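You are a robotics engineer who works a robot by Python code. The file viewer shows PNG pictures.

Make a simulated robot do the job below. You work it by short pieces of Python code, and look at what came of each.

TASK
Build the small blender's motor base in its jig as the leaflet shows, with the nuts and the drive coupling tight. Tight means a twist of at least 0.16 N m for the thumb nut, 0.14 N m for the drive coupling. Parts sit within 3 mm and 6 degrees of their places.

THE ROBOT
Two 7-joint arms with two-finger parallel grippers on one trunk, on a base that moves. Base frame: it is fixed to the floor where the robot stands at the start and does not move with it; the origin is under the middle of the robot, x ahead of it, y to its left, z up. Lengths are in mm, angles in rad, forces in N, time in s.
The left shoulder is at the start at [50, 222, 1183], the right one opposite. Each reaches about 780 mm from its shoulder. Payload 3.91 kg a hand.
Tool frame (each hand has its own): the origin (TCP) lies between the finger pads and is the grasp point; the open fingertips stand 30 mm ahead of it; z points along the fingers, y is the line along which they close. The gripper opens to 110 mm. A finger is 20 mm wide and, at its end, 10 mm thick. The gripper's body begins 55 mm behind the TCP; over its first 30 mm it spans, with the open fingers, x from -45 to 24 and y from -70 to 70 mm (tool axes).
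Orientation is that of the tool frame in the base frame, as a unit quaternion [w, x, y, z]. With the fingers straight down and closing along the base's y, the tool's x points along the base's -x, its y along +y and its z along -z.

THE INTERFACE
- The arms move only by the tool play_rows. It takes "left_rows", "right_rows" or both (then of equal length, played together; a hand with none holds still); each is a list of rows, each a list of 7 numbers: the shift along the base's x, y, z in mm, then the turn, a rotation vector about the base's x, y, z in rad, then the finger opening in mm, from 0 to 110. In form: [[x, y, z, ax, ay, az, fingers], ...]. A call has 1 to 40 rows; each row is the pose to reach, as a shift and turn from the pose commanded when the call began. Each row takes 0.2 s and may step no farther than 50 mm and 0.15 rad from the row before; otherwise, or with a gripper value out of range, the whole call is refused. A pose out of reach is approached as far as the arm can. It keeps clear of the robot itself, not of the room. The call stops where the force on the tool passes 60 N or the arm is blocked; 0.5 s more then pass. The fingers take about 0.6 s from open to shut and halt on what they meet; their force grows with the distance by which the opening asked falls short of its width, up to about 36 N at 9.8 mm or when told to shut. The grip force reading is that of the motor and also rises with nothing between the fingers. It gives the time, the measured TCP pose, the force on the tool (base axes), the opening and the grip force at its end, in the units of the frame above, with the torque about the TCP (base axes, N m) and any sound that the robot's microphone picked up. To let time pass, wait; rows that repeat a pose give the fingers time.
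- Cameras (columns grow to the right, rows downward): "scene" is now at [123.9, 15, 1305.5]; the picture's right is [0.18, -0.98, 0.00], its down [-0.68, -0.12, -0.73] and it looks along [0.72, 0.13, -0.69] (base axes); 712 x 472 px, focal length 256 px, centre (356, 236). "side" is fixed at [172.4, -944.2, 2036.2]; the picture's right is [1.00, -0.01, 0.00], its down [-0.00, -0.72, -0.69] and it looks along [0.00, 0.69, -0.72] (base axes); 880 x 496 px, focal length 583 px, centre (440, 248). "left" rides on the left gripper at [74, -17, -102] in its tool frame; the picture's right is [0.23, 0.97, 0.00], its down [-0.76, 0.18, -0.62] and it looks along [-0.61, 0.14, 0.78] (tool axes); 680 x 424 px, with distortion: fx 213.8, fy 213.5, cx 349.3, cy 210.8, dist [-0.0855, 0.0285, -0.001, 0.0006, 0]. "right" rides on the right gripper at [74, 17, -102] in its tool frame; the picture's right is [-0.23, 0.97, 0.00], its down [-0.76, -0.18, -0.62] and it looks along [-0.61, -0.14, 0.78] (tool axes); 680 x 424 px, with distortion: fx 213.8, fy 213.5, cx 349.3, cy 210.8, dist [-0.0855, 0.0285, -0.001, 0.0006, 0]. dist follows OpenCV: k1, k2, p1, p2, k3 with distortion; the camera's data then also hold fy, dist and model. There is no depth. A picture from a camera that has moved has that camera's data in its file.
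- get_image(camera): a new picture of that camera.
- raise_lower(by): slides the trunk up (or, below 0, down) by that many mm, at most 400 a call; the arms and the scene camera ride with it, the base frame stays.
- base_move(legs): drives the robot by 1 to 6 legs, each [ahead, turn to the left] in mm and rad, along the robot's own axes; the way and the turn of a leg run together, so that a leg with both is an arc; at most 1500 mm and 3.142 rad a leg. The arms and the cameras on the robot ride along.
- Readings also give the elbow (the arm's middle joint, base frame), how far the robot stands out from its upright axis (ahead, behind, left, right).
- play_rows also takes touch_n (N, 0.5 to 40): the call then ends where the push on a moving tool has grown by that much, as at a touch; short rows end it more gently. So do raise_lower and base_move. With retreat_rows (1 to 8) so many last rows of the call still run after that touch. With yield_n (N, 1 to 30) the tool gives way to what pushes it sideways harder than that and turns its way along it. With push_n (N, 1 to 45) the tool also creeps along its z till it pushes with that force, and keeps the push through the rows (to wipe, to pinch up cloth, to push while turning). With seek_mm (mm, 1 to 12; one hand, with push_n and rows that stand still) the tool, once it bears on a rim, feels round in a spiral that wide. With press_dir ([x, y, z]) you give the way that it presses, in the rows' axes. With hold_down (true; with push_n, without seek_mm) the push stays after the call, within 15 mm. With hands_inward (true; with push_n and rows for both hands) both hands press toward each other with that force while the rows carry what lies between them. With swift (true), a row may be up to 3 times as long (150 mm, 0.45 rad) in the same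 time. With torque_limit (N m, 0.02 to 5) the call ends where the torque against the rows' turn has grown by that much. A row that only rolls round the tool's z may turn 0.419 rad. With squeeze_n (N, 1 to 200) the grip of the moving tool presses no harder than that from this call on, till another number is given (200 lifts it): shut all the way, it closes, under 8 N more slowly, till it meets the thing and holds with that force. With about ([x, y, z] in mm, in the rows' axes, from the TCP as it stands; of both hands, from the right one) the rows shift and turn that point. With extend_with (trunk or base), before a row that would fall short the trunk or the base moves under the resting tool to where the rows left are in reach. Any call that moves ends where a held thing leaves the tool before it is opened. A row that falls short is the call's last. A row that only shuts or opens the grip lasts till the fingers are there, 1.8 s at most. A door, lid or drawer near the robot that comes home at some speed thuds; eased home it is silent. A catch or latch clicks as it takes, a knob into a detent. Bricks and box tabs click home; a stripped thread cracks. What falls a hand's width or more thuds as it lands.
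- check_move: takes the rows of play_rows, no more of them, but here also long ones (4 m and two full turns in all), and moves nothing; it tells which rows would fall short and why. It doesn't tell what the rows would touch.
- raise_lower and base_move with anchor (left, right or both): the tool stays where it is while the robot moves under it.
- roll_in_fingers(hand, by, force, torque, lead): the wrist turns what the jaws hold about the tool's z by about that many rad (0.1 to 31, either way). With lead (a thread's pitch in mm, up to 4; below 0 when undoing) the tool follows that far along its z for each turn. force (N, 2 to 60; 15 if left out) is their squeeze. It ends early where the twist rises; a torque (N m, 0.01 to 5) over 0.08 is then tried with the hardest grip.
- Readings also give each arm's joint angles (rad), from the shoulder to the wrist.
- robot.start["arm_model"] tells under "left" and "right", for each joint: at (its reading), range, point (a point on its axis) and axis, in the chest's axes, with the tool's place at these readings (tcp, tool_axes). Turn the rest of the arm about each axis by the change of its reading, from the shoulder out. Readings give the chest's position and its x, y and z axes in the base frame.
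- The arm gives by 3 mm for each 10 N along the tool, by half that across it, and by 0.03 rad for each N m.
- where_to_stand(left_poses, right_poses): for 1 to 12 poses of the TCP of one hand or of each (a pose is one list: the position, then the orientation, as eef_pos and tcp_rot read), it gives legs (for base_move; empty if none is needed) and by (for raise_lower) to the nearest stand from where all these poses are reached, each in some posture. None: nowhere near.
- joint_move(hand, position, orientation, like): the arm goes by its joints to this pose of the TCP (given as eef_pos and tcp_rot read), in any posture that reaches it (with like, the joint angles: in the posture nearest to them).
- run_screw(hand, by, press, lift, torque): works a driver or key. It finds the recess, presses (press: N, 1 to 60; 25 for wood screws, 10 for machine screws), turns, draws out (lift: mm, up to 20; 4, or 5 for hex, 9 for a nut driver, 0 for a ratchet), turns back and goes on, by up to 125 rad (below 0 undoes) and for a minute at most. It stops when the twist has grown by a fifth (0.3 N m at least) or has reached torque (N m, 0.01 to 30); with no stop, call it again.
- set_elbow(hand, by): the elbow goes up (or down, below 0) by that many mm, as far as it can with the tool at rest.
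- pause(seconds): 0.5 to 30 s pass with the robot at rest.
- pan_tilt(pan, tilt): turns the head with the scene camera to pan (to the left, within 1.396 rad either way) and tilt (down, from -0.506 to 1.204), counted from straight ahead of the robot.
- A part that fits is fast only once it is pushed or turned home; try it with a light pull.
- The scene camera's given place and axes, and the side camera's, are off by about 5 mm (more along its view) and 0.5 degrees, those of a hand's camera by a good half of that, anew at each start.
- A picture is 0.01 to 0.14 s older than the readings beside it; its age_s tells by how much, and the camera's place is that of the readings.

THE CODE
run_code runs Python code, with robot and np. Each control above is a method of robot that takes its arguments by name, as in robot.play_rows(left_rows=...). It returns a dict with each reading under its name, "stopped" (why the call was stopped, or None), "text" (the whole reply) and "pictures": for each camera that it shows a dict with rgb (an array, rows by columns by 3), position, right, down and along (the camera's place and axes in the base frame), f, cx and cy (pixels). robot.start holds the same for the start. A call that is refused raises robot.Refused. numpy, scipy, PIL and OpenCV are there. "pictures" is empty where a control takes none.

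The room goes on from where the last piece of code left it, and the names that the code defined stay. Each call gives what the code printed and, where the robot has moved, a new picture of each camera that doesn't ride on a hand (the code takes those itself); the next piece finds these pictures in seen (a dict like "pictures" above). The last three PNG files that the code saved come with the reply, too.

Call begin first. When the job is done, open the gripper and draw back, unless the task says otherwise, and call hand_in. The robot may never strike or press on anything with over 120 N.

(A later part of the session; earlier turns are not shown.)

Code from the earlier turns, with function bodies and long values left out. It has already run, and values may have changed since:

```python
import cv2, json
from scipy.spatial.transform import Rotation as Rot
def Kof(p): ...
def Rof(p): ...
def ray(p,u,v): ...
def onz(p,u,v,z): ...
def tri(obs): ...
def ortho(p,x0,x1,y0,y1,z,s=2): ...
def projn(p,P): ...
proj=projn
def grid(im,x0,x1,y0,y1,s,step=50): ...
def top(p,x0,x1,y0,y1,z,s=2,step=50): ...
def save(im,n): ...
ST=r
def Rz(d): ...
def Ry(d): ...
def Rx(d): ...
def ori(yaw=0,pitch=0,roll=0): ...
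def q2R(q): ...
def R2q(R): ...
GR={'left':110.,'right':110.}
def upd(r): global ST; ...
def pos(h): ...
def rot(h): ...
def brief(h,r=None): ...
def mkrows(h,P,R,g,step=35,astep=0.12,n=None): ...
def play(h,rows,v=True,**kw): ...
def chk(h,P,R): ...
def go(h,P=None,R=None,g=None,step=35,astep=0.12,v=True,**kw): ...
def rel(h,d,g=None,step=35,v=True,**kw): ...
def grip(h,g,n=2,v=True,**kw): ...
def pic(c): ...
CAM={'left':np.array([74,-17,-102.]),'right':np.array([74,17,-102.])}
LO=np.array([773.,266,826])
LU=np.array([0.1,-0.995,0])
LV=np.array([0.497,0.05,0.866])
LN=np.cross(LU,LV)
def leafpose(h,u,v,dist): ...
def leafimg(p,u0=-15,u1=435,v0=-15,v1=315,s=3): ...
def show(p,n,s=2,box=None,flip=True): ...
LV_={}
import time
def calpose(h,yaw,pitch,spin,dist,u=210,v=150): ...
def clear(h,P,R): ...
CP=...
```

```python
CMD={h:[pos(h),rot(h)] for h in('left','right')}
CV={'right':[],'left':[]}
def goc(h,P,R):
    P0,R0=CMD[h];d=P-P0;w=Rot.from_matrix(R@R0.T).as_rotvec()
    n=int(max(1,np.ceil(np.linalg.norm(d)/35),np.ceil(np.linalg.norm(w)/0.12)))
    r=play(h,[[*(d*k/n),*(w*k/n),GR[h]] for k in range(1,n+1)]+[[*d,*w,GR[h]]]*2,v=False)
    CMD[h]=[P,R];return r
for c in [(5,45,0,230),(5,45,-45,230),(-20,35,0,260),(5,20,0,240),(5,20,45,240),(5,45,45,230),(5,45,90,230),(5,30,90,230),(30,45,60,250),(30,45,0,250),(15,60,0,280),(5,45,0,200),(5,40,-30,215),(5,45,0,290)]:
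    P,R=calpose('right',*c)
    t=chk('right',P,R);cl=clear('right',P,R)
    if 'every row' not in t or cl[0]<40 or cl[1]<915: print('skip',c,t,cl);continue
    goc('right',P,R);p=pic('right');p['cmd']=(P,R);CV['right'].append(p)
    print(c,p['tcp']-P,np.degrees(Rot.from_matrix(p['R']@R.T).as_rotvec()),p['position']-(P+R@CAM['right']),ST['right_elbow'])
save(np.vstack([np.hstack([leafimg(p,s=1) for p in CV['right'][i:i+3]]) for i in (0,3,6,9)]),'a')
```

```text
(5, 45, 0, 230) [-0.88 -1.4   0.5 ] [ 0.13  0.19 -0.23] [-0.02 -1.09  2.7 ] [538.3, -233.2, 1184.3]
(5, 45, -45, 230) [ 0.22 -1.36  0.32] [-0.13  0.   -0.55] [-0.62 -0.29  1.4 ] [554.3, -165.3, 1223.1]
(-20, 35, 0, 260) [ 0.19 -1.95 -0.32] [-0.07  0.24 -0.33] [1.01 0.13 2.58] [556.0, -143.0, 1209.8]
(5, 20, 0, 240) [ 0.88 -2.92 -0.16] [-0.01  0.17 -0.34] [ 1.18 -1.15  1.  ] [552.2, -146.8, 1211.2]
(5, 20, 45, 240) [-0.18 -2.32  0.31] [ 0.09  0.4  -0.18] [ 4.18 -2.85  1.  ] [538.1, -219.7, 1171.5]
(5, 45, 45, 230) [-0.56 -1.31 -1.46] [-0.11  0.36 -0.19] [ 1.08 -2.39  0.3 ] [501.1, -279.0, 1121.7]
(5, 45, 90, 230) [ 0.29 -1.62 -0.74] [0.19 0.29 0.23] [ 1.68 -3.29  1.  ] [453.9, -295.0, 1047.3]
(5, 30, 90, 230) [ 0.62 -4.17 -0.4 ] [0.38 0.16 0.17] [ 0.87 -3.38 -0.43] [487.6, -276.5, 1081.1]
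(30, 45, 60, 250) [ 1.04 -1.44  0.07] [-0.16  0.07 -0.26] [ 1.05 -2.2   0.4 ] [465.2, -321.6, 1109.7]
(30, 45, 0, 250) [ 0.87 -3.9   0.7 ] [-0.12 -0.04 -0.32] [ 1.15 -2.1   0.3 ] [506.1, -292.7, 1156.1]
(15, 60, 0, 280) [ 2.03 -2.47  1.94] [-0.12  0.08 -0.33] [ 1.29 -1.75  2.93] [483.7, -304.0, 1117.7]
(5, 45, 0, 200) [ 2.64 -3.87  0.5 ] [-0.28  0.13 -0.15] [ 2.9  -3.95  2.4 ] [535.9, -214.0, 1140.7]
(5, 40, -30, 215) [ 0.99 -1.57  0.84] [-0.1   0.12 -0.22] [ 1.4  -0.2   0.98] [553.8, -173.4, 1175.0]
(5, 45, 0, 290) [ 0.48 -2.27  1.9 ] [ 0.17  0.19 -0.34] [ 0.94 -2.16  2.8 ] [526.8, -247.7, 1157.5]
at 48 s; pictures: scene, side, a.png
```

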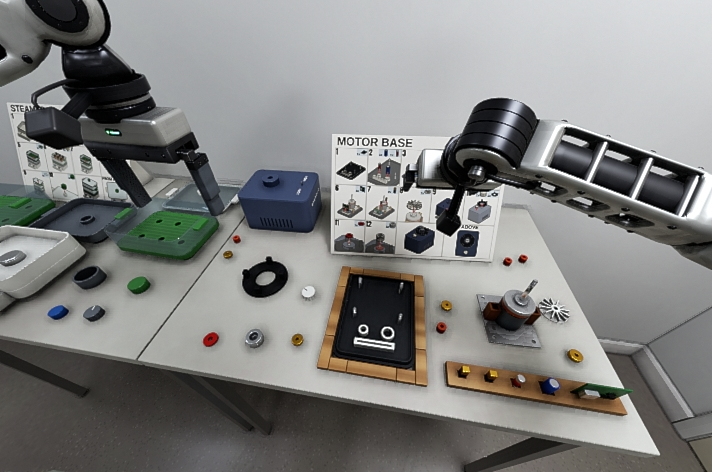

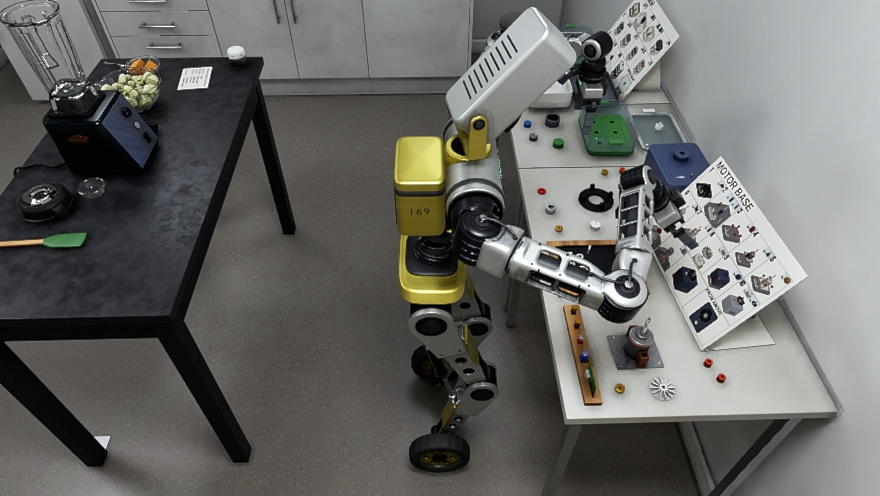

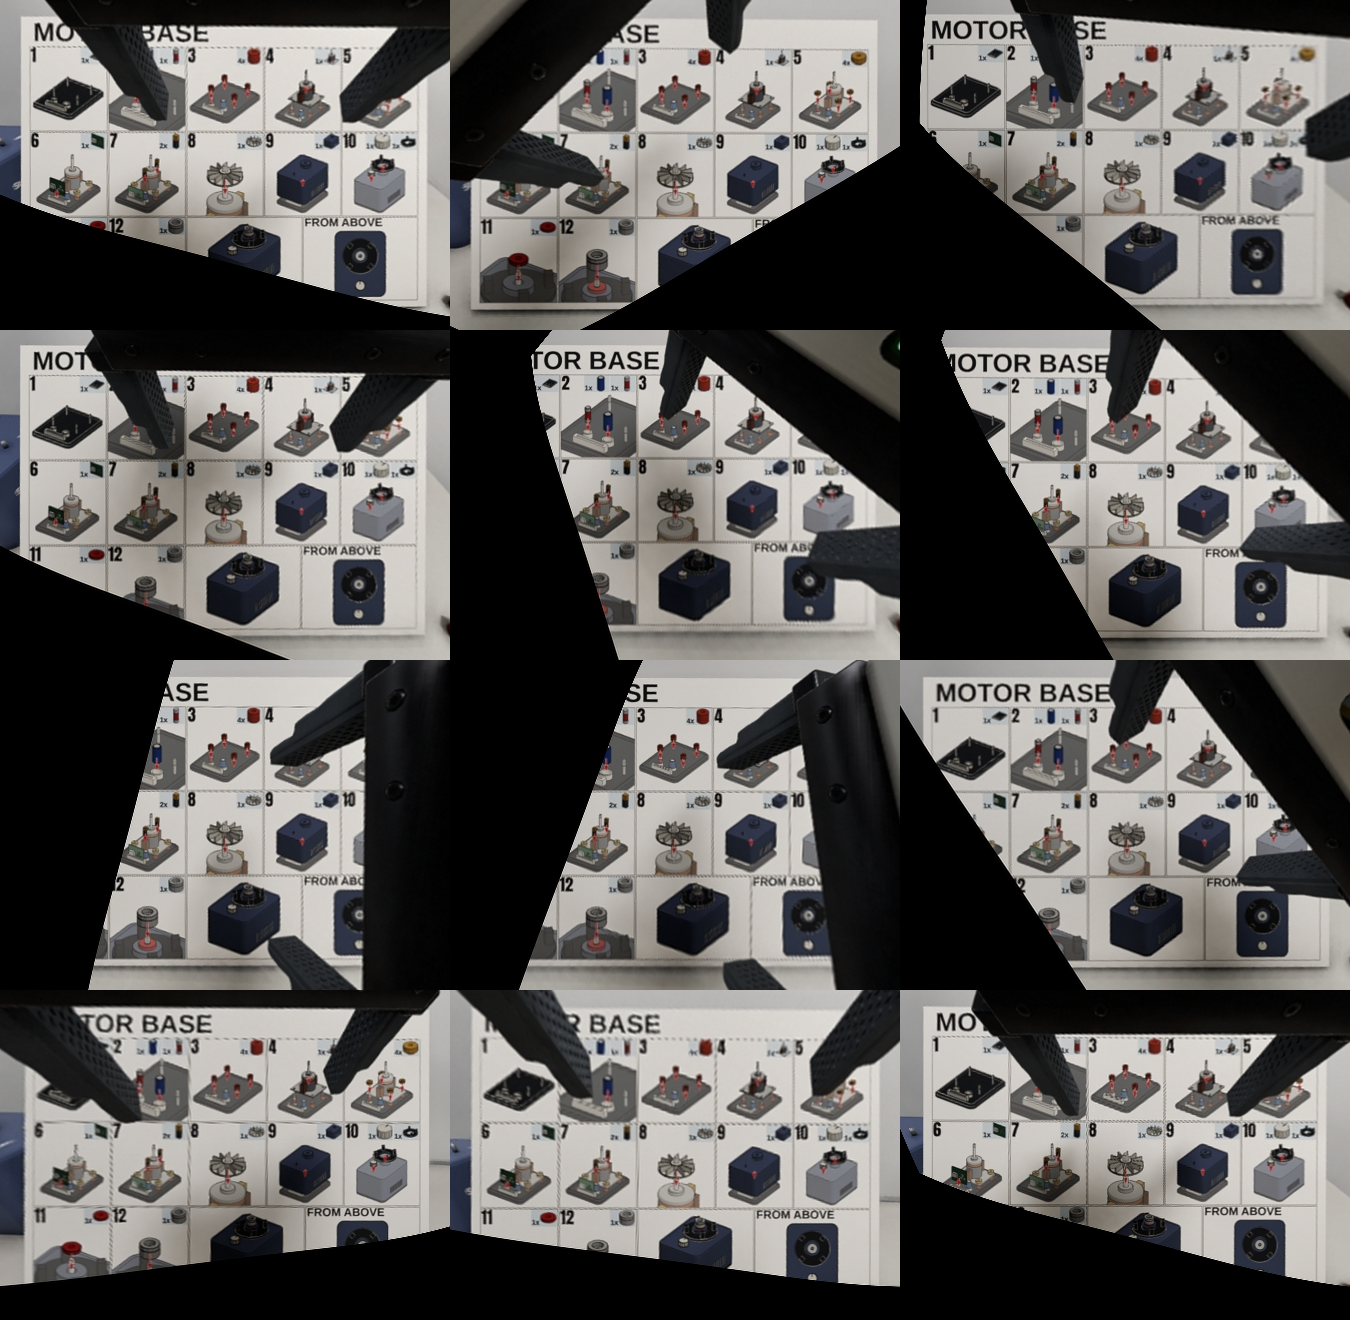

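```python
goc('right',np.array([560,-200,1130.]),ori());brief('right')
CMD['left']=[pos('left'),rot('left')]
goc('left',np.array([680,260,1120.]),ori(0,25))
for c in [(5,45,0,230),(5,45,45,230),(25,35,0,260),(5,20,0,240),(5,20,-45,240),(5,45,-45,230),(5,45,-90,240),(5,30,-90,240),(-20,45,-60,250),(-20,45,0,250),(-5,60,0,280),(5,45,0,200),(5,40,30,215),(5,45,0,290)]:
    P,R=calpose('left',*c,u=190,v=165)
    t=chk('left',P,R);cl=clear('left',P,R)
    if 'every row' not in t or cl[0]<40 or cl[1]<915: print('skip',c,t,cl);continue
    goc('left',P,R);p=pic('left');p['cmd']=(P,R);CV['left'].append(p)
    print(c,p['tcp']-P,np.degrees(Rot.from_matrix(p['R']@R.T).as_rotvec()),p['position']-(P+R@CAM['left']),ST['left_elbow'])
goc('left',np.array([580,420,1130.]),ori());brief('left')
```

```text
right t=51 p [ 562.3 -201.  1131.3] ypr [-0.34 -0.23 -0.  ] F [ 0.  -0.3  1.1] M [0.02 0.02 0.01] op 110.1 gf 0.0 stop None right joints allow a turn about the tool's z of: [5.236, -0.698]
(5, 45, 0, 230) [-3.17 -0.52 -2.19] [ 0.11 -0.07  0.13] [-2.78 -0.44 -3.19] [552.5, 349.5, 1211.0]
(5, 45, 45, 230) [-0.7  -1.16 -2.87] [-0.08  0.07 -0.13] [-2.08 -0.74 -0.49] [547.7, 272.9, 1234.8]
(25, 35, 0, 260) [-2.37 -0.58 -1.01] [-0.23 -0.1  -0.01] [-1.39 -0.63 -0.51] [549.4, 269.5, 1235.7]
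(5, 20, 0, 240) [-1.21 -1.94 -0.55] [-0.11  0.05  0.22] [ 0.03 -1.4   0.11] [545.5, 265.8, 1227.2]
(5, 20, -45, 240) [-1.79  0.17 -0.88] [-0.11  0.03  0.21] [-0.97 -0.5  -0.79] [548.4, 369.6, 1193.0]
(5, 45, -45, 230) [-0.86 -2.52 -0.95] [ 0.01 -0.22 -0.02] [-1.68 -0.54 -0.89] [537.7, 412.6, 1162.8]
(5, 45, -90, 240) [-1.38 -0.63 -1.43] [-0.25  0.09  0.15] [-1.75  0.51 -1.49] [497.4, 422.6, 1045.8]
(5, 30, -90, 240) [ 1.37  0.88 -2.56] [-0.21  0.23  0.07] [ 0.05  0.79 -0.6 ] [516.9, 396.4, 1065.4]
(-20, 45, -60, 250) [-1.75 -0.53 -2.22] [-0.07 -0.18  0.09] [-0.56 -1.05 -0.19] [490.8, 481.3, 1094.4]
(-20, 45, 0, 250) [-0.82 -0.16 -0.19] [ 0.11 -0.13  0.12] [-0.16 -0.95  1.21] [532.0, 429.0, 1166.7]
(-5, 60, 0, 280) [-1.81 -1.08  0.75] [-0.22  0.05  0.11] [-1.37 -2.27  1.44] [538.1, 414.9, 1138.6]
(5, 45, 0, 200) [-0.45 -1.79  0.91] [ 0.   -0.07  0.09] [-1.16 -2.4   0.81] [552.2, 335.5, 1157.4]
(5, 40, 30, 215) [-0.23 -1.84 -0.65] [-0.    0.17  0.19] [-2.26 -1.85  0.29] [551.1, 283.7, 1188.4]
(5, 45, 0, 290) [-2.41 -1.79 -0.79] [-0.17  0.03 -0.11] [-1.71 -2.41  0.11] [551.6, 352.5, 1171.1]
left t=79 p [ 580.2  419.5 1129.4] ypr [ 0.   -0.23  0.11] F [ 0.3 -0.5 -0.2] M [-0.01  0.    0.02] op 109.9 gf 0.1 stop None left joints allow a turn about the tool's z of: [3.665, -2.094]
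at 79 s; pictures: scene, side
```

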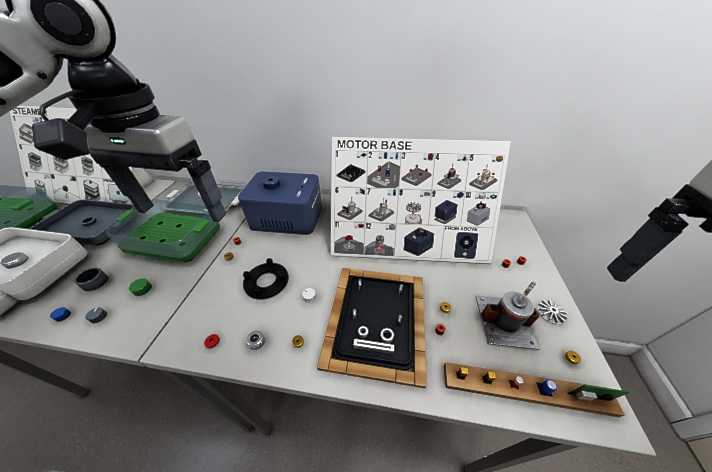

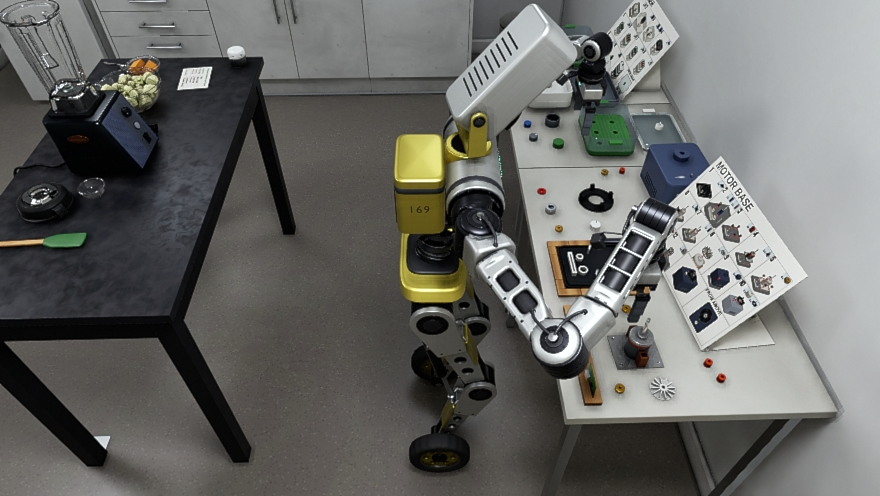

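```python
from scipy.optimize import least_squares
from scipy.sparse import lil_matrix
views=[('right',p) for p in LV_.values()]+[('right',p) for p in CV['right']]+[('left',p) for p in CV['left']]
s=2.;U0,V1=-15,315
def gray(im): return cv2.cvtColor(im,cv2.COLOR_RGB2GRAY).astype(np.float32)
RI=[gray(leafimg(p,s=s)) for h,p in views]
RI=[cv2.GaussianBlur(i,(0,0),1.0) for i in RI]
def L3(x,y): return LO+(U0+x/s)*LU+(V1-y/s)*LV
def match(tpl,im,x,y,rad,hw):
    x0,y0=x-rad-hw,y-rad-hw
    if x0<0 or y0<0 or x+rad+hw+1>im.shape[1] or y+rad+hw+1>im.shape[0]: return None
    c=cv2.matchTemplate(im[y0:y+rad+hw+1,x0:x+rad+hw+1],tpl,cv2.TM_CCOEFF_NORMED)
    _,m,_,(i,j)=cv2.minMaxLoc(c)
    if m<0.9 or i in(0,2*rad) or j in(0,2*rad): return None
    dx=0.5*(c[j,i-1]-c[j,i+1])/(c[j,i-1]-2*c[j,i]+c[j,i+1]);dy=0.5*(c[j-1,i]-c[j+1,i])/(c[j-1,i]-2*c[j,i]+c[j+1,i])
    return x-rad+i+dx,y-rad+j+dy
OBS=[];PT=[];hw=14
for k,(u,v) in enumerate(LV_.keys()):
    m=np.zeros(RI[k].shape,np.uint8)
    cv2.rectangle(m,(int((max(u-75,15)-U0)*s),int((V1-min(v+28,268))*s)),(int((min(u+75,395)-U0)*s),int((V1-max(v-58,22))*s)),255,-1)
    for x,y in cv2.goodFeaturesToTrack(RI[k],22,0.05,22,mask=m,blockSize=11)[:,0].astype(int):
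        tpl=RI[k][y-hw:y+hw+1,x-hw:x+hw+1];o=[]
        for j,(h,p) in enumerate(views):
            q=match(tpl,RI[j],x,y,20,hw)
            if q: o.append((j,*proj(p,L3(*q))[0]))
        if len(o)>=6:
            OBS+=[(len(PT),)+a for a in o];PT.append([U0+x/s,V1-y/s])
OBS=np.array(OBS);PT=np.array(PT);print(len(PT),len(OBS),np.bincount(OBS[:,1].astype(int)))
pi=OBS[:,0].astype(int);vi=OBS[:,1].astype(int);nv=len(views)
RC0={h:Rot.from_matrix([Rof(p)@p['R'] for hh,p in views if hh==h]).mean().as_matrix() for h in('left','right')}
print({h:np.mean([p['R'].T@(p['position']-p['tcp']) for hh,p in views if hh==h],0) for h in RC0})
P0=views[0][1]
def projq(q):
    x=q[:,0]/q[:,2];y=q[:,1]/q[:,2];k1,k2,p1,p2,k3=P0['dist'];r2=x*x+y*y;f=1+k1*r2+k2*r2*r2
    x,y=x*f+2*p1*x*y+p2*(r2+2*x*x),y*f+p1*(r2+2*y*y)+2*p2*x*y
    return np.stack([P0['f']*x+P0['cx'],P0['fy']*y+P0['cy']],1)
def orth(M): return Rot.from_matrix(M).as_matrix()
TP=np.array([p['tcp'] for h,p in views]);TR=np.array([p['R'] for h,p in views])
CPo=np.array([p['position'] for h,p in views]);CRo=np.array([orth(Rof(p)) for h,p in views])
isl=np.array([h=='left' for h,p in views]);RCa=np.array([RC0[h] for h,p in views]);CAMa=np.array([CAM[h] for h,p in views])
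def unpack(x):
    he=x[:12].reshape(2,6);lf=x[12:15];dv=x[15:15+6*nv].reshape(nv,6);pt=x[15+6*nv:].reshape(-1,2);return he,lf,dv,pt
def res(x,parts=False):
    he,lf,dv,pt=unpack(x);H=he[isl.astype(int)]
    Rt=Rot.from_rotvec(np.radians(dv[:,3:])).as_matrix()@TR;Pt=TP+dv[:,:3]
    C=Pt+np.einsum('nij,nj->ni',Rt,CAMa+H[:,:3])
    Rc=RCa@Rot.from_rotvec(np.radians(H[:,3:])).as_matrix().transpose(0,2,1)@Rt.transpose(0,2,1)
    W=LO+pt[:,:1]*LU+pt[:,1:]*LV+(lf[0]+lf[1]*(pt[:,:1]-200)/200+lf[2]*(pt[:,1:]-150)/150)*LN
    e=projq(np.einsum('nij,nj->ni',Rc[vi],W[pi]-C[vi]))-OBS[:,2:]
    Cn=Pt+np.einsum('nij,nj->ni',Rt,CAMa)-CPo
    Rn=np.degrees(Rot.from_matrix(Rt@RCa.transpose(0,2,1)@CRo).as_rotvec())
    if parts: return e,dv,Cn,Rn
    return np.concatenate([e.ravel()/0.25,(dv/[.7,.7,.7,.15,.15,.15]).ravel(),Cn.ravel()/0.7,Rn.ravel()/0.15,(he/[2,2,2,.3,.3,.3]).ravel()])
x0=np.concatenate([np.zeros(15+6*nv),PT.ravel()])
t=time.time();sol=least_squares(res,x0,loss='soft_l1',f_scale=2,max_nfev=15);print(time.time()-t)
he,lf,dv,pt=unpack(sol.x);e,dv,Cn,Rn=res(sol.x,True)
print(he,lf,np.median(np.abs(e)));print('tcp resid',dv.std(0),'cam resid',Cn.std(0),Rn.std(0))
cov=np.linalg.inv(sol.jac.T@sol.jac);print(np.sqrt(np.diag(cov))[:15])
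for j,(h,p) in enumerate(views):
    print(h,dv[j],Cn[j],Rn[j],(TP[j]+dv[j,:3]-p['cmd'][0]) if 'cmd' in p else '')
```

```text
187 4864 [ 82  98  68 111 127 107  77  92 106 144 145 148 156 137 122 117 115 131 164 157 137 145 155 156 131 160 168 128 138 119 120 154 143 164 137 137 168]
{'left': array([  73.54,  -17.13, -102.57]), 'right': array([  73.22,   17.17, -102.57])}
10.786517143249512
[[ 0.2   0.8  -2.67  0.18 -0.14 -0.13]
 [-0.81  1.36 -0.66  0.05 -0.29  0.04]] [-4.07 -0.92 -0.43] 0.1371142208716094
tcp resid [0.46 0.59 0.51 0.12 0.16 0.17] cam resid [0.88 0.86 0.73] [0.12 0.16 0.14]
[0.24 0.2  0.54 0.04 0.04 0.06 0.25 0.22 0.57 0.05 0.04 0.07 0.43 0.14 0.1 ]
right [-0.48  0.07  0.55  0.12  0.21  0.13] [-0.05 -1.67 -1.69] [0.1  0.15 0.14] 
right [-0.45 -0.38  0.26 -0.06  0.28  0.35] [ 0.53 -0.52  0.43] [-0.26  0.27  0.3 ] 
right [-0.23  0.32 -0.84 -0.16 -0.12 -0.27] [-2.02  1.7  -1.21] [-0.1  -0.18 -0.33] 
right [-0.47  1.38 -0.33  0.13  0.17 -0.02] [ 0.46  1.25 -0.41] [-0.04  0.24  0.03] 
right [-0.65  0.22  0.37  0.   -0.09 -0.  ] [ 0.7   0.05 -1.21] [-0.07 -0.02  0.01] 
right [ 0.12 -1.36  0.43 -0.11 -0.07 -0.24] [-1.15  0.12 -0.09] [-0.22 -0.   -0.03] 
right [-0.1  -0.01  1.31 -0.16 -0.32 -0.26] [-0.5   0.03 -1.24] [-0.27 -0.34 -0.26] 
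right [-0.41 -0.99  0.82 -0.06  0.18  0.13] [ 1.62  0.71 -0.08] [0.04 0.05 0.05] 
right [ 0.35  1.3   0.44 -0.03  0.34  0.12] [ 0.45 -0.6  -0.29] [ 0.06  0.35 -0.06] 
right [ 0.37 -0.18  0.18 -0.   -0.34 -0.02] [-0.52  0.02 -2.33] [ 0.13 -0.21 -0.09] [-0.52 -1.58  0.68]
right [-0.12 -0.08  0.54 -0.11 -0.02 -0.01] [ 0.43  0.12 -0.44] [-0.02 -0.08 -0.12] [ 0.1  -1.44  0.86]
right [-0.07 -0.26  0.58  0.07  0.14 -0.2 ] [-0.08 -1.36 -1.6 ] [ 0.07  0.24 -0.02] [ 0.12 -2.22  0.27]
right [0.16 0.11 0.04 0.09 0.14 0.14] [ 0.27 -1.38 -0.53] [ 0.03  0.17 -0.02] [ 1.04 -2.81 -0.11]
right [ 0.5  -0.08 -0.53  0.14  0.13 -0.05] [-2.92  0.45 -0.26] [ 0.13  0.14 -0.05] [ 0.32 -2.4  -0.22]
right [ 0.44 -0.    0.1   0.09 -0.14 -0.06] [-0.88  1.58 -1.21] [ 0.02 -0.18  0.  ] [-0.12 -1.31 -1.36]
right [-0.07 -0.38  0.28  0.11  0.07  0.06] [-1.17  0.41 -0.66] [0.16 0.15 0.03] [ 0.23 -2.   -0.46]
right [-0.43  0.63 -0.19  0.34  0.02  0.42] [-0.77 -2.14  0.54] [ 0.31 -0.06  0.39] [ 0.19 -3.55 -0.6 ]
right [-0.49 -0.64 -0.27 -0.04  0.24  0.05] [-0.26  0.71  0.05] [0.1  0.27 0.01] [ 0.55 -2.08 -0.2 ]
right [-0.21  0.94 -0.86 -0.02  0.22  0.03] [-0.67 -0.21  0.02] [0.08 0.17 0.11] [ 0.66 -2.96 -0.16]
right [ 0.08  0.39 -0.32  0.08 -0.02  0.03] [ 0.72  0.33 -1.17] [ 0.04 -0.03  0.08] [ 2.11 -2.07  1.62]
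right [-0.67 -0.01  0.02  0.02 -0.13  0.03] [-0.92  0.43 -1.91] [ 0.06 -0.03 -0.05] [ 1.96 -3.88  0.52]
right [-0.02 -0.06 -0.45 -0.07 -0.01 -0.27] [-0.53 -0.28 -0.31] [-0.01  0.09 -0.04] [ 0.97 -1.63  0.38]
right [ 0.34 -0.03 -0.56 -0.01  0.12  0.08] [ 0.02  0.36 -0.76] [0.01 0.02 0.09] [ 0.82 -2.31  1.34]
left [ 0.36  0.49 -0.37  0.04 -0.02 -0.11] [-0.05  0.32  0.39] [ 0.02  0.02 -0.12] [-2.81 -0.04 -2.56]
left [-0.78 -0.1   0.96  0.15  0.17  0.09] [ 0.69 -0.45 -0.9 ] [0.11 0.42 0.12] [-1.48 -1.25 -1.91]
left [ 0.39  0.23 -0.27 -0.03  0.    0.12] [-0.53  0.28 -0.64] [-0.09 -0.01 -0.08] [-1.98 -0.34 -1.28]
left [ 0.08  0.38 -0.4  -0.1   0.21 -0.13] [-0.79 -0.07 -0.5 ] [-0.04  0.05  0.05] [-1.13 -1.56 -0.95]
left [-0.27  0.15 -0.32 -0.13  0.06 -0.08] [-0.84  0.99 -0.09] [-0.13 -0.03 -0.09] [-2.06  0.32 -1.2 ]
left [-1.08  1.38 -0.05  0.09 -0.   -0.08] [-0.52 -0.47 -0.6 ] [ 0.06  0.02 -0.1 ] [-1.95 -1.14 -0.99]
left [-0.07  0.39 -0.13  0.17 -0.06  0.07] [ 0.55 -0.99  0.06] [0.14 0.07 0.12] [-1.44 -0.24 -1.56]
left [-1.05 -0.13  0.87 -0.17  0.04 -0.19] [ 0.61  0.72 -0.45] [-0.17  0.06 -0.19] [ 0.32  0.75 -1.69]
left [ 0.55 -0.11  0.67 -0.26 -0.23 -0.24] [-1.04  1.   -2.14] [-0.1  -0.23 -0.17] [-1.21 -0.64 -1.55]
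left [ 0.31 -1.   -0.09 -0.09  0.18 -0.27] [-0.26  0.12 -1.39] [-0.06  0.18 -0.14] [-0.51 -1.15 -0.29]
left [ 0.64 -0.43 -0.22 -0.05 -0.05 -0.19] [ 0.19  0.89 -0.86] [-0.03 -0.11 -0.2 ] [-1.17 -1.51  0.54]
left [-0.62  0.14  0.13 -0.24  0.21 -0.25] [0.05 1.18 0.64] [-0.14  0.22 -0.29] [-1.08 -1.64  1.04]
left [-0.51  0.28  0.06  0.08  0.06 -0.  ] [ 1.64 -0.15 -0.39] [ 0.01  0.14 -0.07] [-0.74 -1.56 -0.6 ]
left [ 0.67 -0.44 -0.53 -0.06 -0.03 -0.15] [-0.15  0.82 -1.32] [-0.13  0.04 -0.1 ] [-1.74 -2.23 -1.32]
at 79 s; pictures: none, as the robot has not moved
```

```python
HE={'right':he[0].copy(),'left':he[1].copy()}
CAMC={h:CAM[h]+HE[h][:3] for h in HE}
RCC={h:RC0[h]@Rot.from_rotvec(np.radians(HE[h][3:])).as_matrix().T for h in HE}
def setpose(p,P,R):
    h=p['hand'];p['tcp']=np.array(P);p['R']=R;p['position']=P+R@CAMC[h];M=RCC[h]@R.T
    p['right'],p['down'],p['along']=M;return p
# estimate of the true pose: commanded pose filtered with the readings
EST={h:dict(P=pos(h),R=rot(h),vp=0.3,vr=0.02) for h in HE}
def fuse(h):
    E=EST[h];k=E['vp']/(E['vp']+0.3);E['P']=E['P']+k*(pos(h)-E['P']);E['vp']*=1-k
    k=E['vr']/(E['vr']+0.022);w=Rot.from_matrix(rot(h)@E['R'].T).as_rotvec();E['R']=Rot.from_rotvec(k*w).as_matrix()@E['R'];E['vr']*=1-k
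def reset(h): EST[h]=dict(P=pos(h),R=rot(h),vp=0.3,vr=0.022)
def play(h,rows,v=True,**kw):
    rows=[[float(x) for x in r] for r in rows]
    r=upd(robot.play_rows(**{h+'_rows':rows},**kw));GR[h]=rows[-1][6]
    E=EST[h];d=np.array(rows[-1][:3]);w=np.array(rows[-1][3:6])
    Pn=E['P']+d;Rn=Rot.from_rotvec(w).as_matrix()@E['R']
    if r['stopped'] or set(kw)&{'push_n','yield_n','about','seek_mm'} or np.linalg.norm(Pn-pos(h))>2.8 or Rot.from_matrix(Rn@rot(h).T).magnitude()>0.017: reset(h)
    else:
        E['P'],E['R']=Pn,Rn
        if np.linalg.norm(d)+np.linalg.norm(w)>0:
            E['vp']+=0.01+min(0.3,(np.linalg.norm(d)/200)**2+(np.linalg.norm(w)/1.5)**2);E['vr']+=0.0005+min(0.008,0.008*(np.linalg.norm(d)/200)**2+0.008*np.linalg.norm(w)**2);fuse(h)
    if v or r['stopped']: brief(h)
    return r
def eP(h): return EST[h]['P'].copy()
def eR(h): return EST[h]['R'].copy()
def mkrows(h,P,R,g,step=35,astep=0.12,n=None):
    d=np.array(P,float)-eP(h) if P is not None else np.zeros(3)
    w=Rot.from_matrix(R@eR(h).T).as_rotvec() if R is not None else np.zeros(3)
    if n is None: n=int(max(1,np.ceil(np.linalg.norm(d)/step),np.ceil(np.linalg.norm(w)/astep)))
    return [[*(d*k/n),*(w*k/n),g] for k in range(1,n+1)]
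def go(h,P=None,R=None,g=None,step=35,astep=0.12,v=True,hold=2,**kw):
    g=GR[h] if g is None else g
    rows=mkrows(h,P,R,g,step,astep)
    return play(h,rows+[rows[-1]]*hold,v,**kw)
def pic(c):
    p=robot.get_image(camera=c)['pictures'][c]
    if c in('left','right'):
        p['hand']=c;p['op']=ST[c+'_opening'];setpose(p,eP(c),eR(c))
    return p
JV=[]
go('right',[600,0,1080],ori())
for P,yaw in [([640,110,960],0),([600,120,915],0),([690,120,915],0),([610,150,915],60),([670,150,915],90),([640,90,915],-30)]:
    t=chk('right',P,ori(yaw))
    if 'every row' not in t: print(P,t);continue
    go('right',P,ori(yaw));JV.append(pic('right'))
show(JV[0],'a',3,(130,0,570,280));show(JV[1],'b',3,(130,0,570,280));show(JV[3],'c',3,(130,0,570,280))
```

```text
right t=81 p [ 600.2    1.9 1078. ] ypr [ 0.    0.11 -0.23] F [ 0.4 -0.2  0. ] M [ 0.01 -0.02  0.02] op 110.1 gf 0.2 stop None right joints allow a turn about the tool's z of: [4.887, -1.222]
right t=82 p [639.3 111.4 960. ] ypr [ 0.11 -0.   -0.23] F [-0.1 -0.2  0.4] M [ 0.03 -0.03  0.01] op 110.1 gf 0.2 stop None right joints allow a turn about the tool's z of: [5.061, -1.047]
right t=83 p [599.3 119.6 914.2] ypr [ 0.11  0.11 -0.11] F [ 0.4 -0.1 -0.5] M [ 0.01 -0.03 -0.03] op 110.1 gf 0.2 stop None right joints allow a turn about the tool's z of: [4.887, -1.222]
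right t=84 p [690.9 118.6 915.5] ypr [ 0.11 -0.   -0.11] F [-0.3 -0.1  0. ] M [ 0.   -0.02  0.03] op 110.1 gf 0.1 stop None right joints allow a turn about the tool's z of: [5.411, -0.873]
right t=86 p [610.9 148.6 915.9] ypr [60.   -0.45  0.13] F [ 0.3 -0.3 -0.4] M [ 0.    0.01 -0.02] op 110.1 gf 0.0 stop None right joints allow a turn about the tool's z of: [6.109, -0.175]
[670, 150, 915] right hand would fall short: row 3, 4, 5 (row 3: joint 7 at its end (1 is at the shoulder); short by 15.0 mm and 0.122 rad; another posture of the arm reaches the last pose; with extend_with the robot looks for a place from which the rows are in reach)
right t=90 p [638.7  89.7 914.7] ypr [-30.27   0.08   0.14] F [ 0.7 -0.5 -0.3] M [ 0.01 -0.01 -0.04] op 110.1 gf 0.0 stop None right joints allow a turn about the tool's z of: [4.538, -1.571]
at 90 s; pictures: scene, side, a.png, b.png, c.png
```

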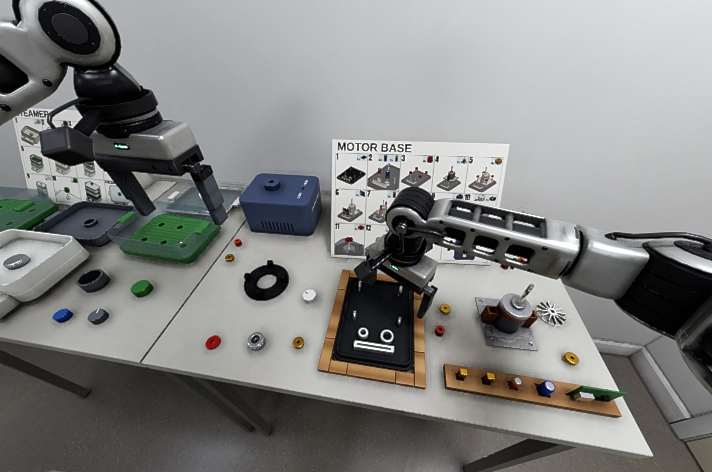

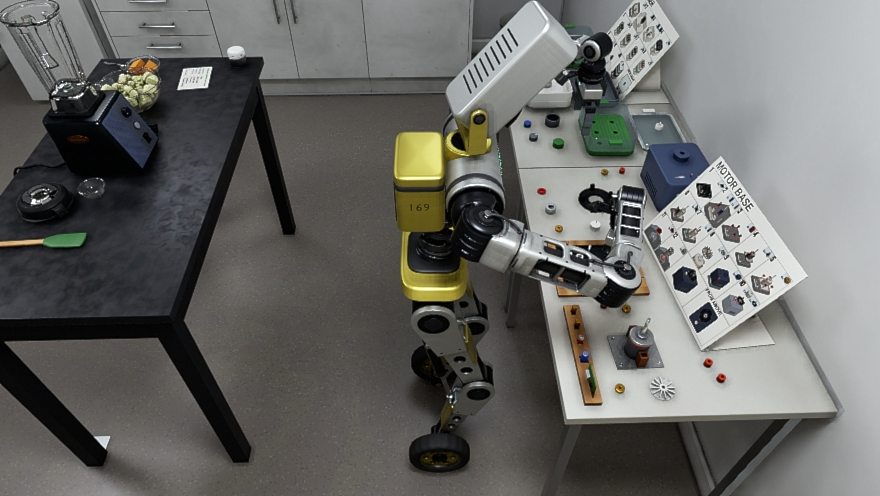

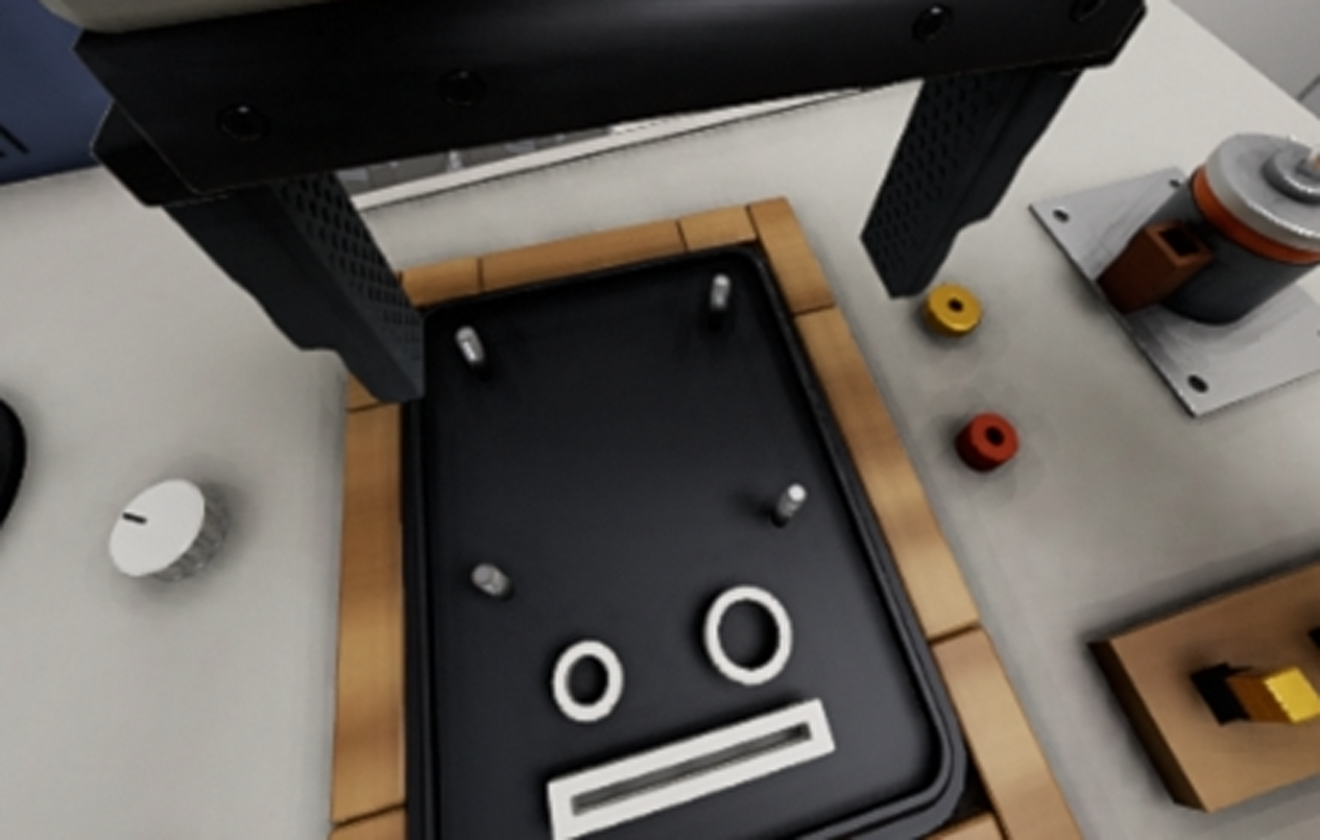

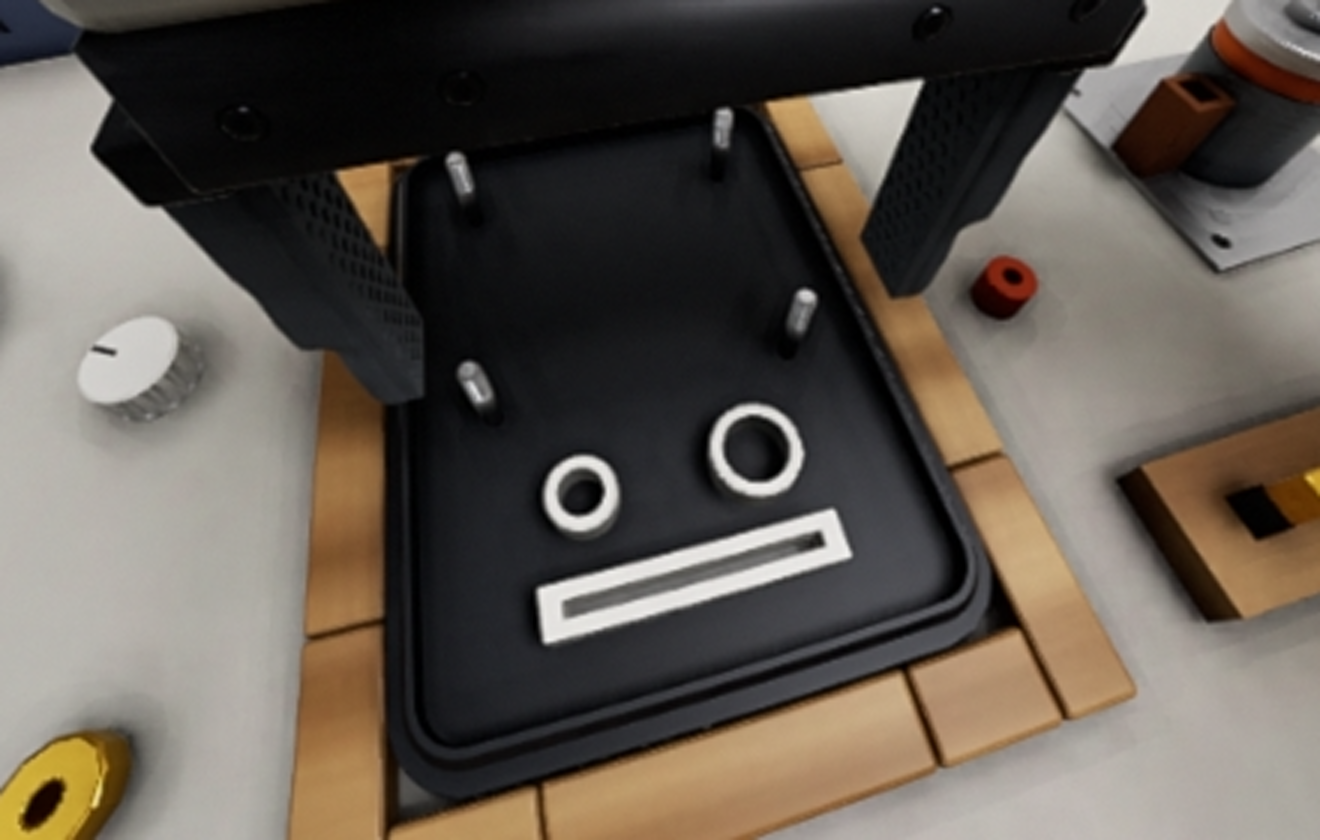

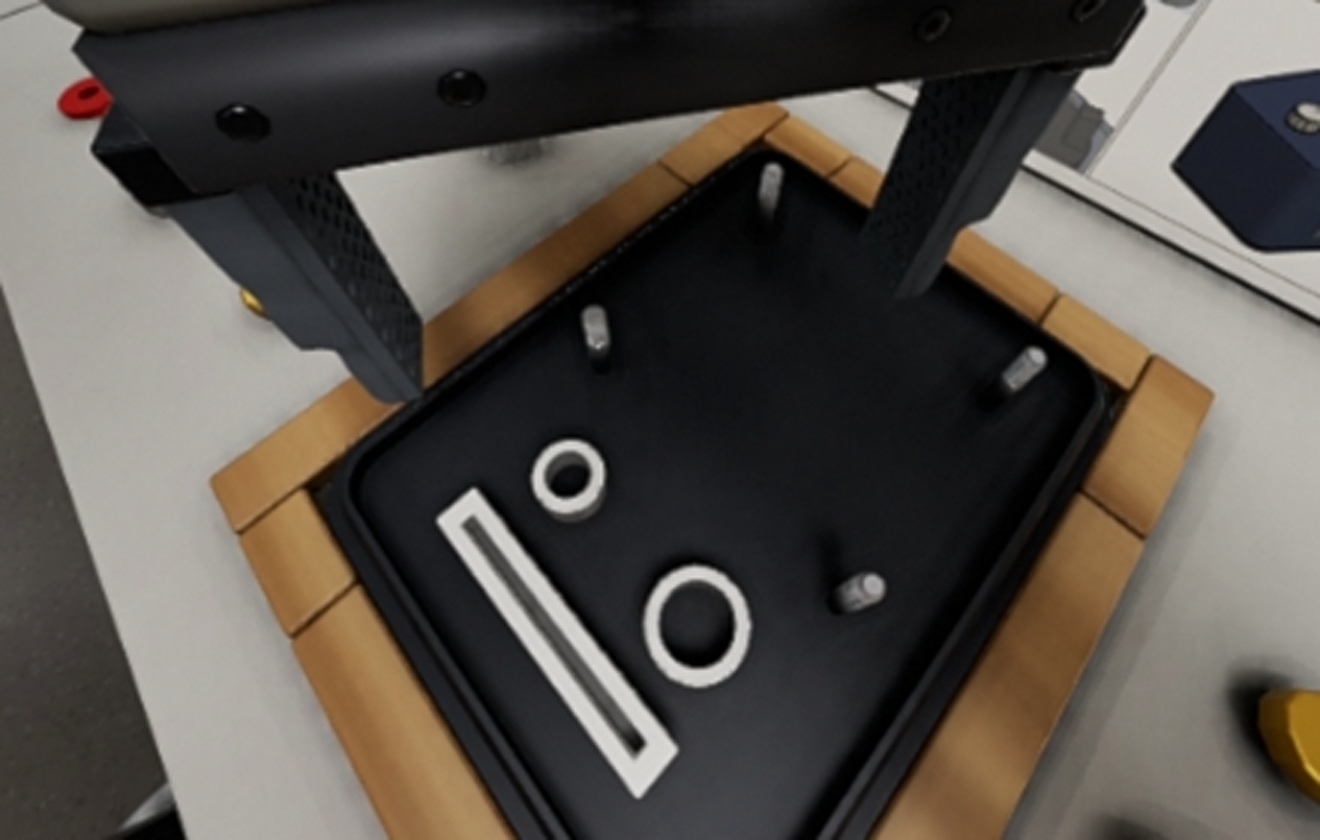

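```python
from scipy.ndimage import map_coordinates
BOX=(130,0,570,280)
def px(X,Y,s=3,box=BOX): return box[2]-(X+0.5)/s-0.5,box[3]-(Y+0.5)/s-0.5
def T(*obs,s=3,box=BOX): return tri([(p,*px(X,Y,s,box)) for p,X,Y in obs])
a,b,c=JV[0],JV[1],JV[3]
F={}
for n,o in dict(fuse=[(a,587,681),(b,581,493),(c,568,476)],cap=[(a,747,635),(b,756,450),(c,697,626)],sFL=[(a,482,573),(b,467,370),(c,593,314)],sFR=[(a,797,493),(b,807,297),(c,873,585)],sBL=[(a,466,334),(b,455,159),(c,772,170)],sBR=[(a,721,282),(b,724,114),(c,1037,355)],
  slA=[(a,548,784),(b,536,590),(c,474,488)],slB=[(a,819,700),(b,834,509),(c,678,749)],slC=[(a,835,750),(b,852,556),(c,639,797)],slD=[(b,544,645),(c,436,520)],jigBR=[(a,786,197),(c,1214,396)],mountTop=[(a,994,436),(b,1013,277)]).items():
    F[n],e=T(*o);print(n,F[n],e)
def samp(p,W,ch=None):
    uv=proj(p,W.reshape(-1,3));im=p['rgb'].astype(np.float32)
    return np.stack([map_coordinates(im[...,k],[uv[:,1],uv[:,0]],order=3,mode='nearest') for k in range(3)],-1).reshape(*W.shape[:-1],3)
def edgepts(p,c,r,w=1.5,pol=0,arc=(0,360),n=72,ax=None,minG=8):
    th=np.radians(np.linspace(arc[0],arc[1],n,endpoint=False));rr=r+np.arange(-w,w+.01,0.1)
    ex,ey=(np.array([1.,0,0]),np.array([0,1.,0])) if ax is None else ax
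    D=np.cos(th)[:,None]*ex+np.sin(th)[:,None]*ey
    W=np.array(c)+D[:,None,:]*rr[None,:,None];I=samp(p,W)
    G=np.gradient(I,0.1,axis=1)
    g=np.linalg.norm(G,axis=2) if pol==0 else pol*G.mean(2)
    j=g.argmax(1);ok=(j>0)&(j<len(rr)-1)&(g.max(1)>minG)
    return proj(p,W[np.arange(n),j][ok]) if ok.any() else np.zeros((0,2))
def rays(p,uv):
    xy=cv2.undistortPointsIter(uv.reshape(-1,1,2).astype(float),Kof(p),np.array(p.get('dist',np.zeros(5)),float),None,None,(3,50,1e-9))[:,0]
    return np.c_[xy,np.ones(len(xy))]@Rof(p)
def onzs(p,uv,z):
    d=rays(p,uv);o=np.array(p['position']);return o+d*((z-o[2])/d[:,2])[:,None]
def fitcirc(ps,c,r,pol=0,w=1.5,fixz=False,fixr=False,arc=(0,360),it=3,v=True,**kw):
    x=np.array([*c,r],float)
    for k in range(it):
        E=[(p,edgepts(p,x[:3],x[3],w if k==0 else min(w,1.2),pol,arc,**kw)) for p in ps];E=[(p,e) for p,e in E if len(e)>3]
        def f(y):
            return np.concatenate([np.linalg.norm(onzs(p,e,y[2])[:,:2]-y[:2],axis=1)-y[3] for p,e in E]+[[(y[2]-c[2])*(100 if fixz else 0.01),(y[3]-r)*(100 if fixr else 0.01)]])
        so=least_squares(f,x,loss='cauchy',f_scale=0.3);x=so.x
    if v: print('circ',x,'n',[len(e) for p,e in E],'mad %.2f'%np.median(np.abs(so.fun)))
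    return x
for n,ro,ri in[('fuse',10,6),('cap',13,9)]:
    x=fitcirc(JV[:2]+JV[3:],F[n],ro,pol=-1);y=fitcirc(JV[:2]+JV[3:],F[n],ri,pol=1)
    for p in JV: fitcirc([p],x[:3],x[3],pol=-1,fixz=True)
save(np.hstack([top(p,510,720,40,200,845,4,10) for p in (JV[0],JV[4])]),'a')
```

```text
fuse [574.1  147.3  839.88] [0.24 0.27 0.26]
cap [574.8   98.27 838.95] [0.6  0.31 0.46]
sFL [604.55 170.28 863.1 ] [0.02 0.41 0.41]
sFR [605.45  76.46 864.07] [0.2  0.05 0.16]
sBL [680.81 170.8  864.23] [0.3  0.31 0.3 ]
sBR [682.52  77.82 863.84] [0.39 0.19 0.56]
slA [553.35 161.44 841.01] [0.18 0.39 0.21]
slB [554.55  83.99 842.65] [0.35 0.14 0.28]
slC [542.91  83.75 842.5 ] [0.35 0.17 0.31]
slD [541.34 161.18 841.21] [0.2 0.2]
jigBR [743.48  24.18 825.89] [0.09 0.09]
mountTop [612.74 -10.51 832.06] [0.29 0.29]
circ [574.08 147.02 841.38   9.72] n [72, 72, 72, 66] mad 0.20
circ [574.18 147.24 841.77   6.25] n [72, 72, 72, 53] mad 0.11
circ [574.1  147.12 841.38   9.73] n [72] mad 0.09
circ [574.25 147.34 841.38   9.76] n [72] mad 0.10
circ [574.08 147.02 841.38   9.72] n [] mad 0.00
circ [574.04 146.81 841.38   9.69] n [72] mad 0.00
circ [573.36 146.33 841.38   9.68] n [72] mad 0.05
circ [574.81  98.41 841.76  12.68] n [72, 72, 72, 72] mad 0.20
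circ [574.83  98.54 842.27   9.26] n [72, 72, 72, 72] mad 0.20
circ [574.87  98.72 841.76  12.65] n [72] mad 0.09
circ [574.87  98.58 841.76  12.73] n [72] mad 0.10
circ [573.82  99.93 841.76  12.28] n [28] mad 0.09
circ [574.82  98.2  841.76  12.67] n [72] mad 0.09
circ [574.34  97.69 841.76  12.62] n [72] mad 0.09
at 90 s; pictures: a.png
```

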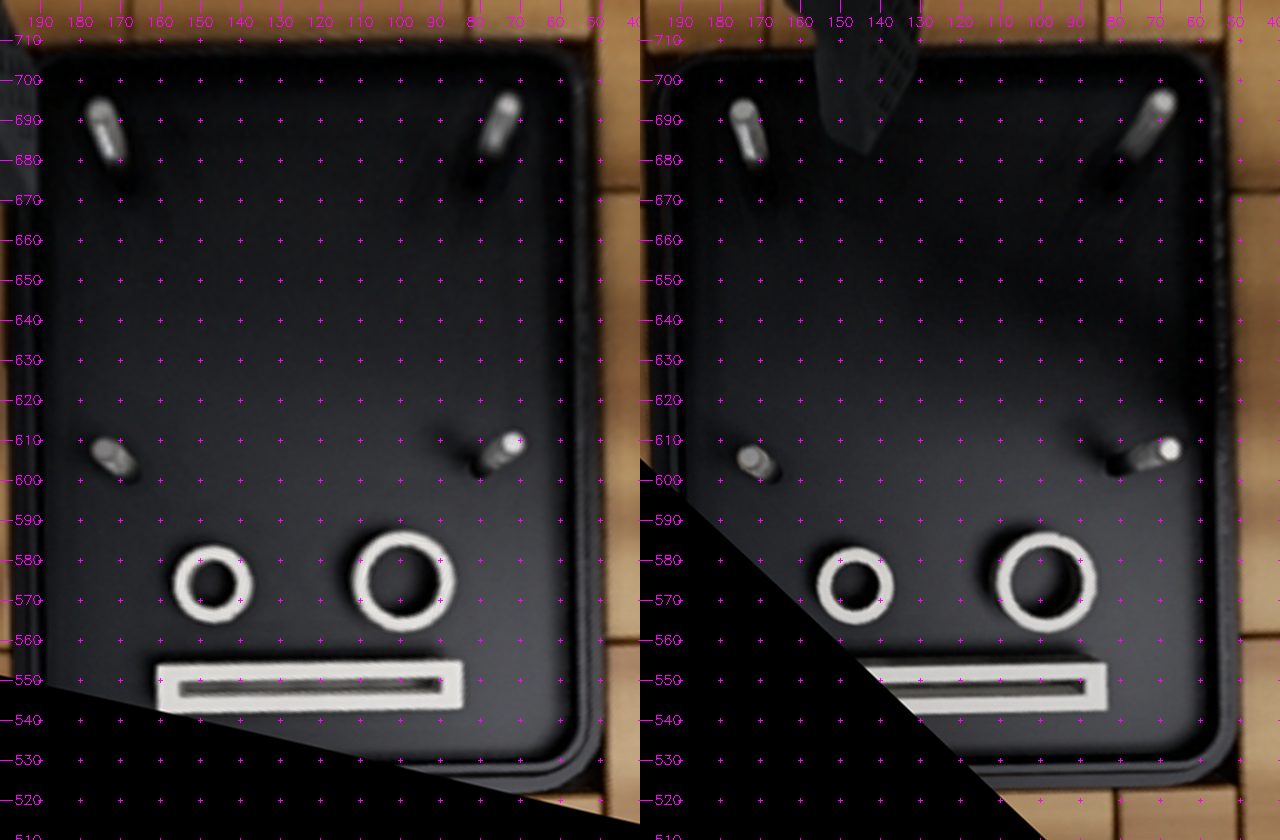

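```python
go('right',[600,40,980],ori())
RV=[]
for P,yaw in [([540,-60,930],0),([535,-150,930],0),([535,-240,940],0),([500,-180,930],-35),([500,-110,930],35)]:
    t=chk('right',P,ori(yaw))
    if 'every row' not in t: print(P,t);continue
    go('right',P,ori(yaw));RV.append(pic('right'))
show(RV[1],'a',3,BOX);show(RV[3],'b',3,BOX);show(RV[4],'c',3,BOX)
```

```text
right t=91 p [600.   38.9 978.4] ypr [ 0.23  0.23 -0.23] F [-0.1  0.2 -0.9] M [-0.02 -0.02 -0.04] op 110.1 gf 0.1 stop None right joints allow a turn about the tool's z of: [4.887, -1.222]
right t=93 p [541.1 -58.2 930.8] ypr [0.23 0.   0.11] F [0.9 0.8 0.3] M [-0.01  0.   -0.02] op 110.1 gf 0.0 stop None right joints allow a turn about the tool's z of: [4.887, -1.222]
right t=94 p [ 534.4 -148.7  931.4] ypr [0.23 0.   0.11] F [0.2 0.1 0.2] M [-0.01  0.03  0.01] op 110.1 gf 0.0 stop None right joints allow a turn about the tool's z of: [5.061, -0.873]
right t=95 p [ 534.6 -240.   940.5] ypr [0.23 0.   0.11] F [-0.5  0.1 -0.4] M [-0.01  0.03  0.  ] op 110.1 gf 0.1 stop None right joints allow a turn about the tool's z of: [5.411, -0.524]
right t=97 p [ 498.4 -180.1  928.6] ypr [-35.28  -0.07   0.22] F [-0.7 -0.1 -0.1] M [-0.01  0.01 -0.01] op 110.1 gf 0.1 stop None right joints allow a turn about the tool's z of: [4.538, -1.396]
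right t=99 p [ 499.3 -111.7  930.8] ypr [35.06  0.04 -0.25] F [-0.7  0.1 -0.3] M [-0.01 -0.02  0.03] op 110.1 gf 0.1 stop None right joints allow a turn about the tool's z of: [5.585, -0.524]
at 99 s; pictures: scene, side, a.png, b.png, c.png
```

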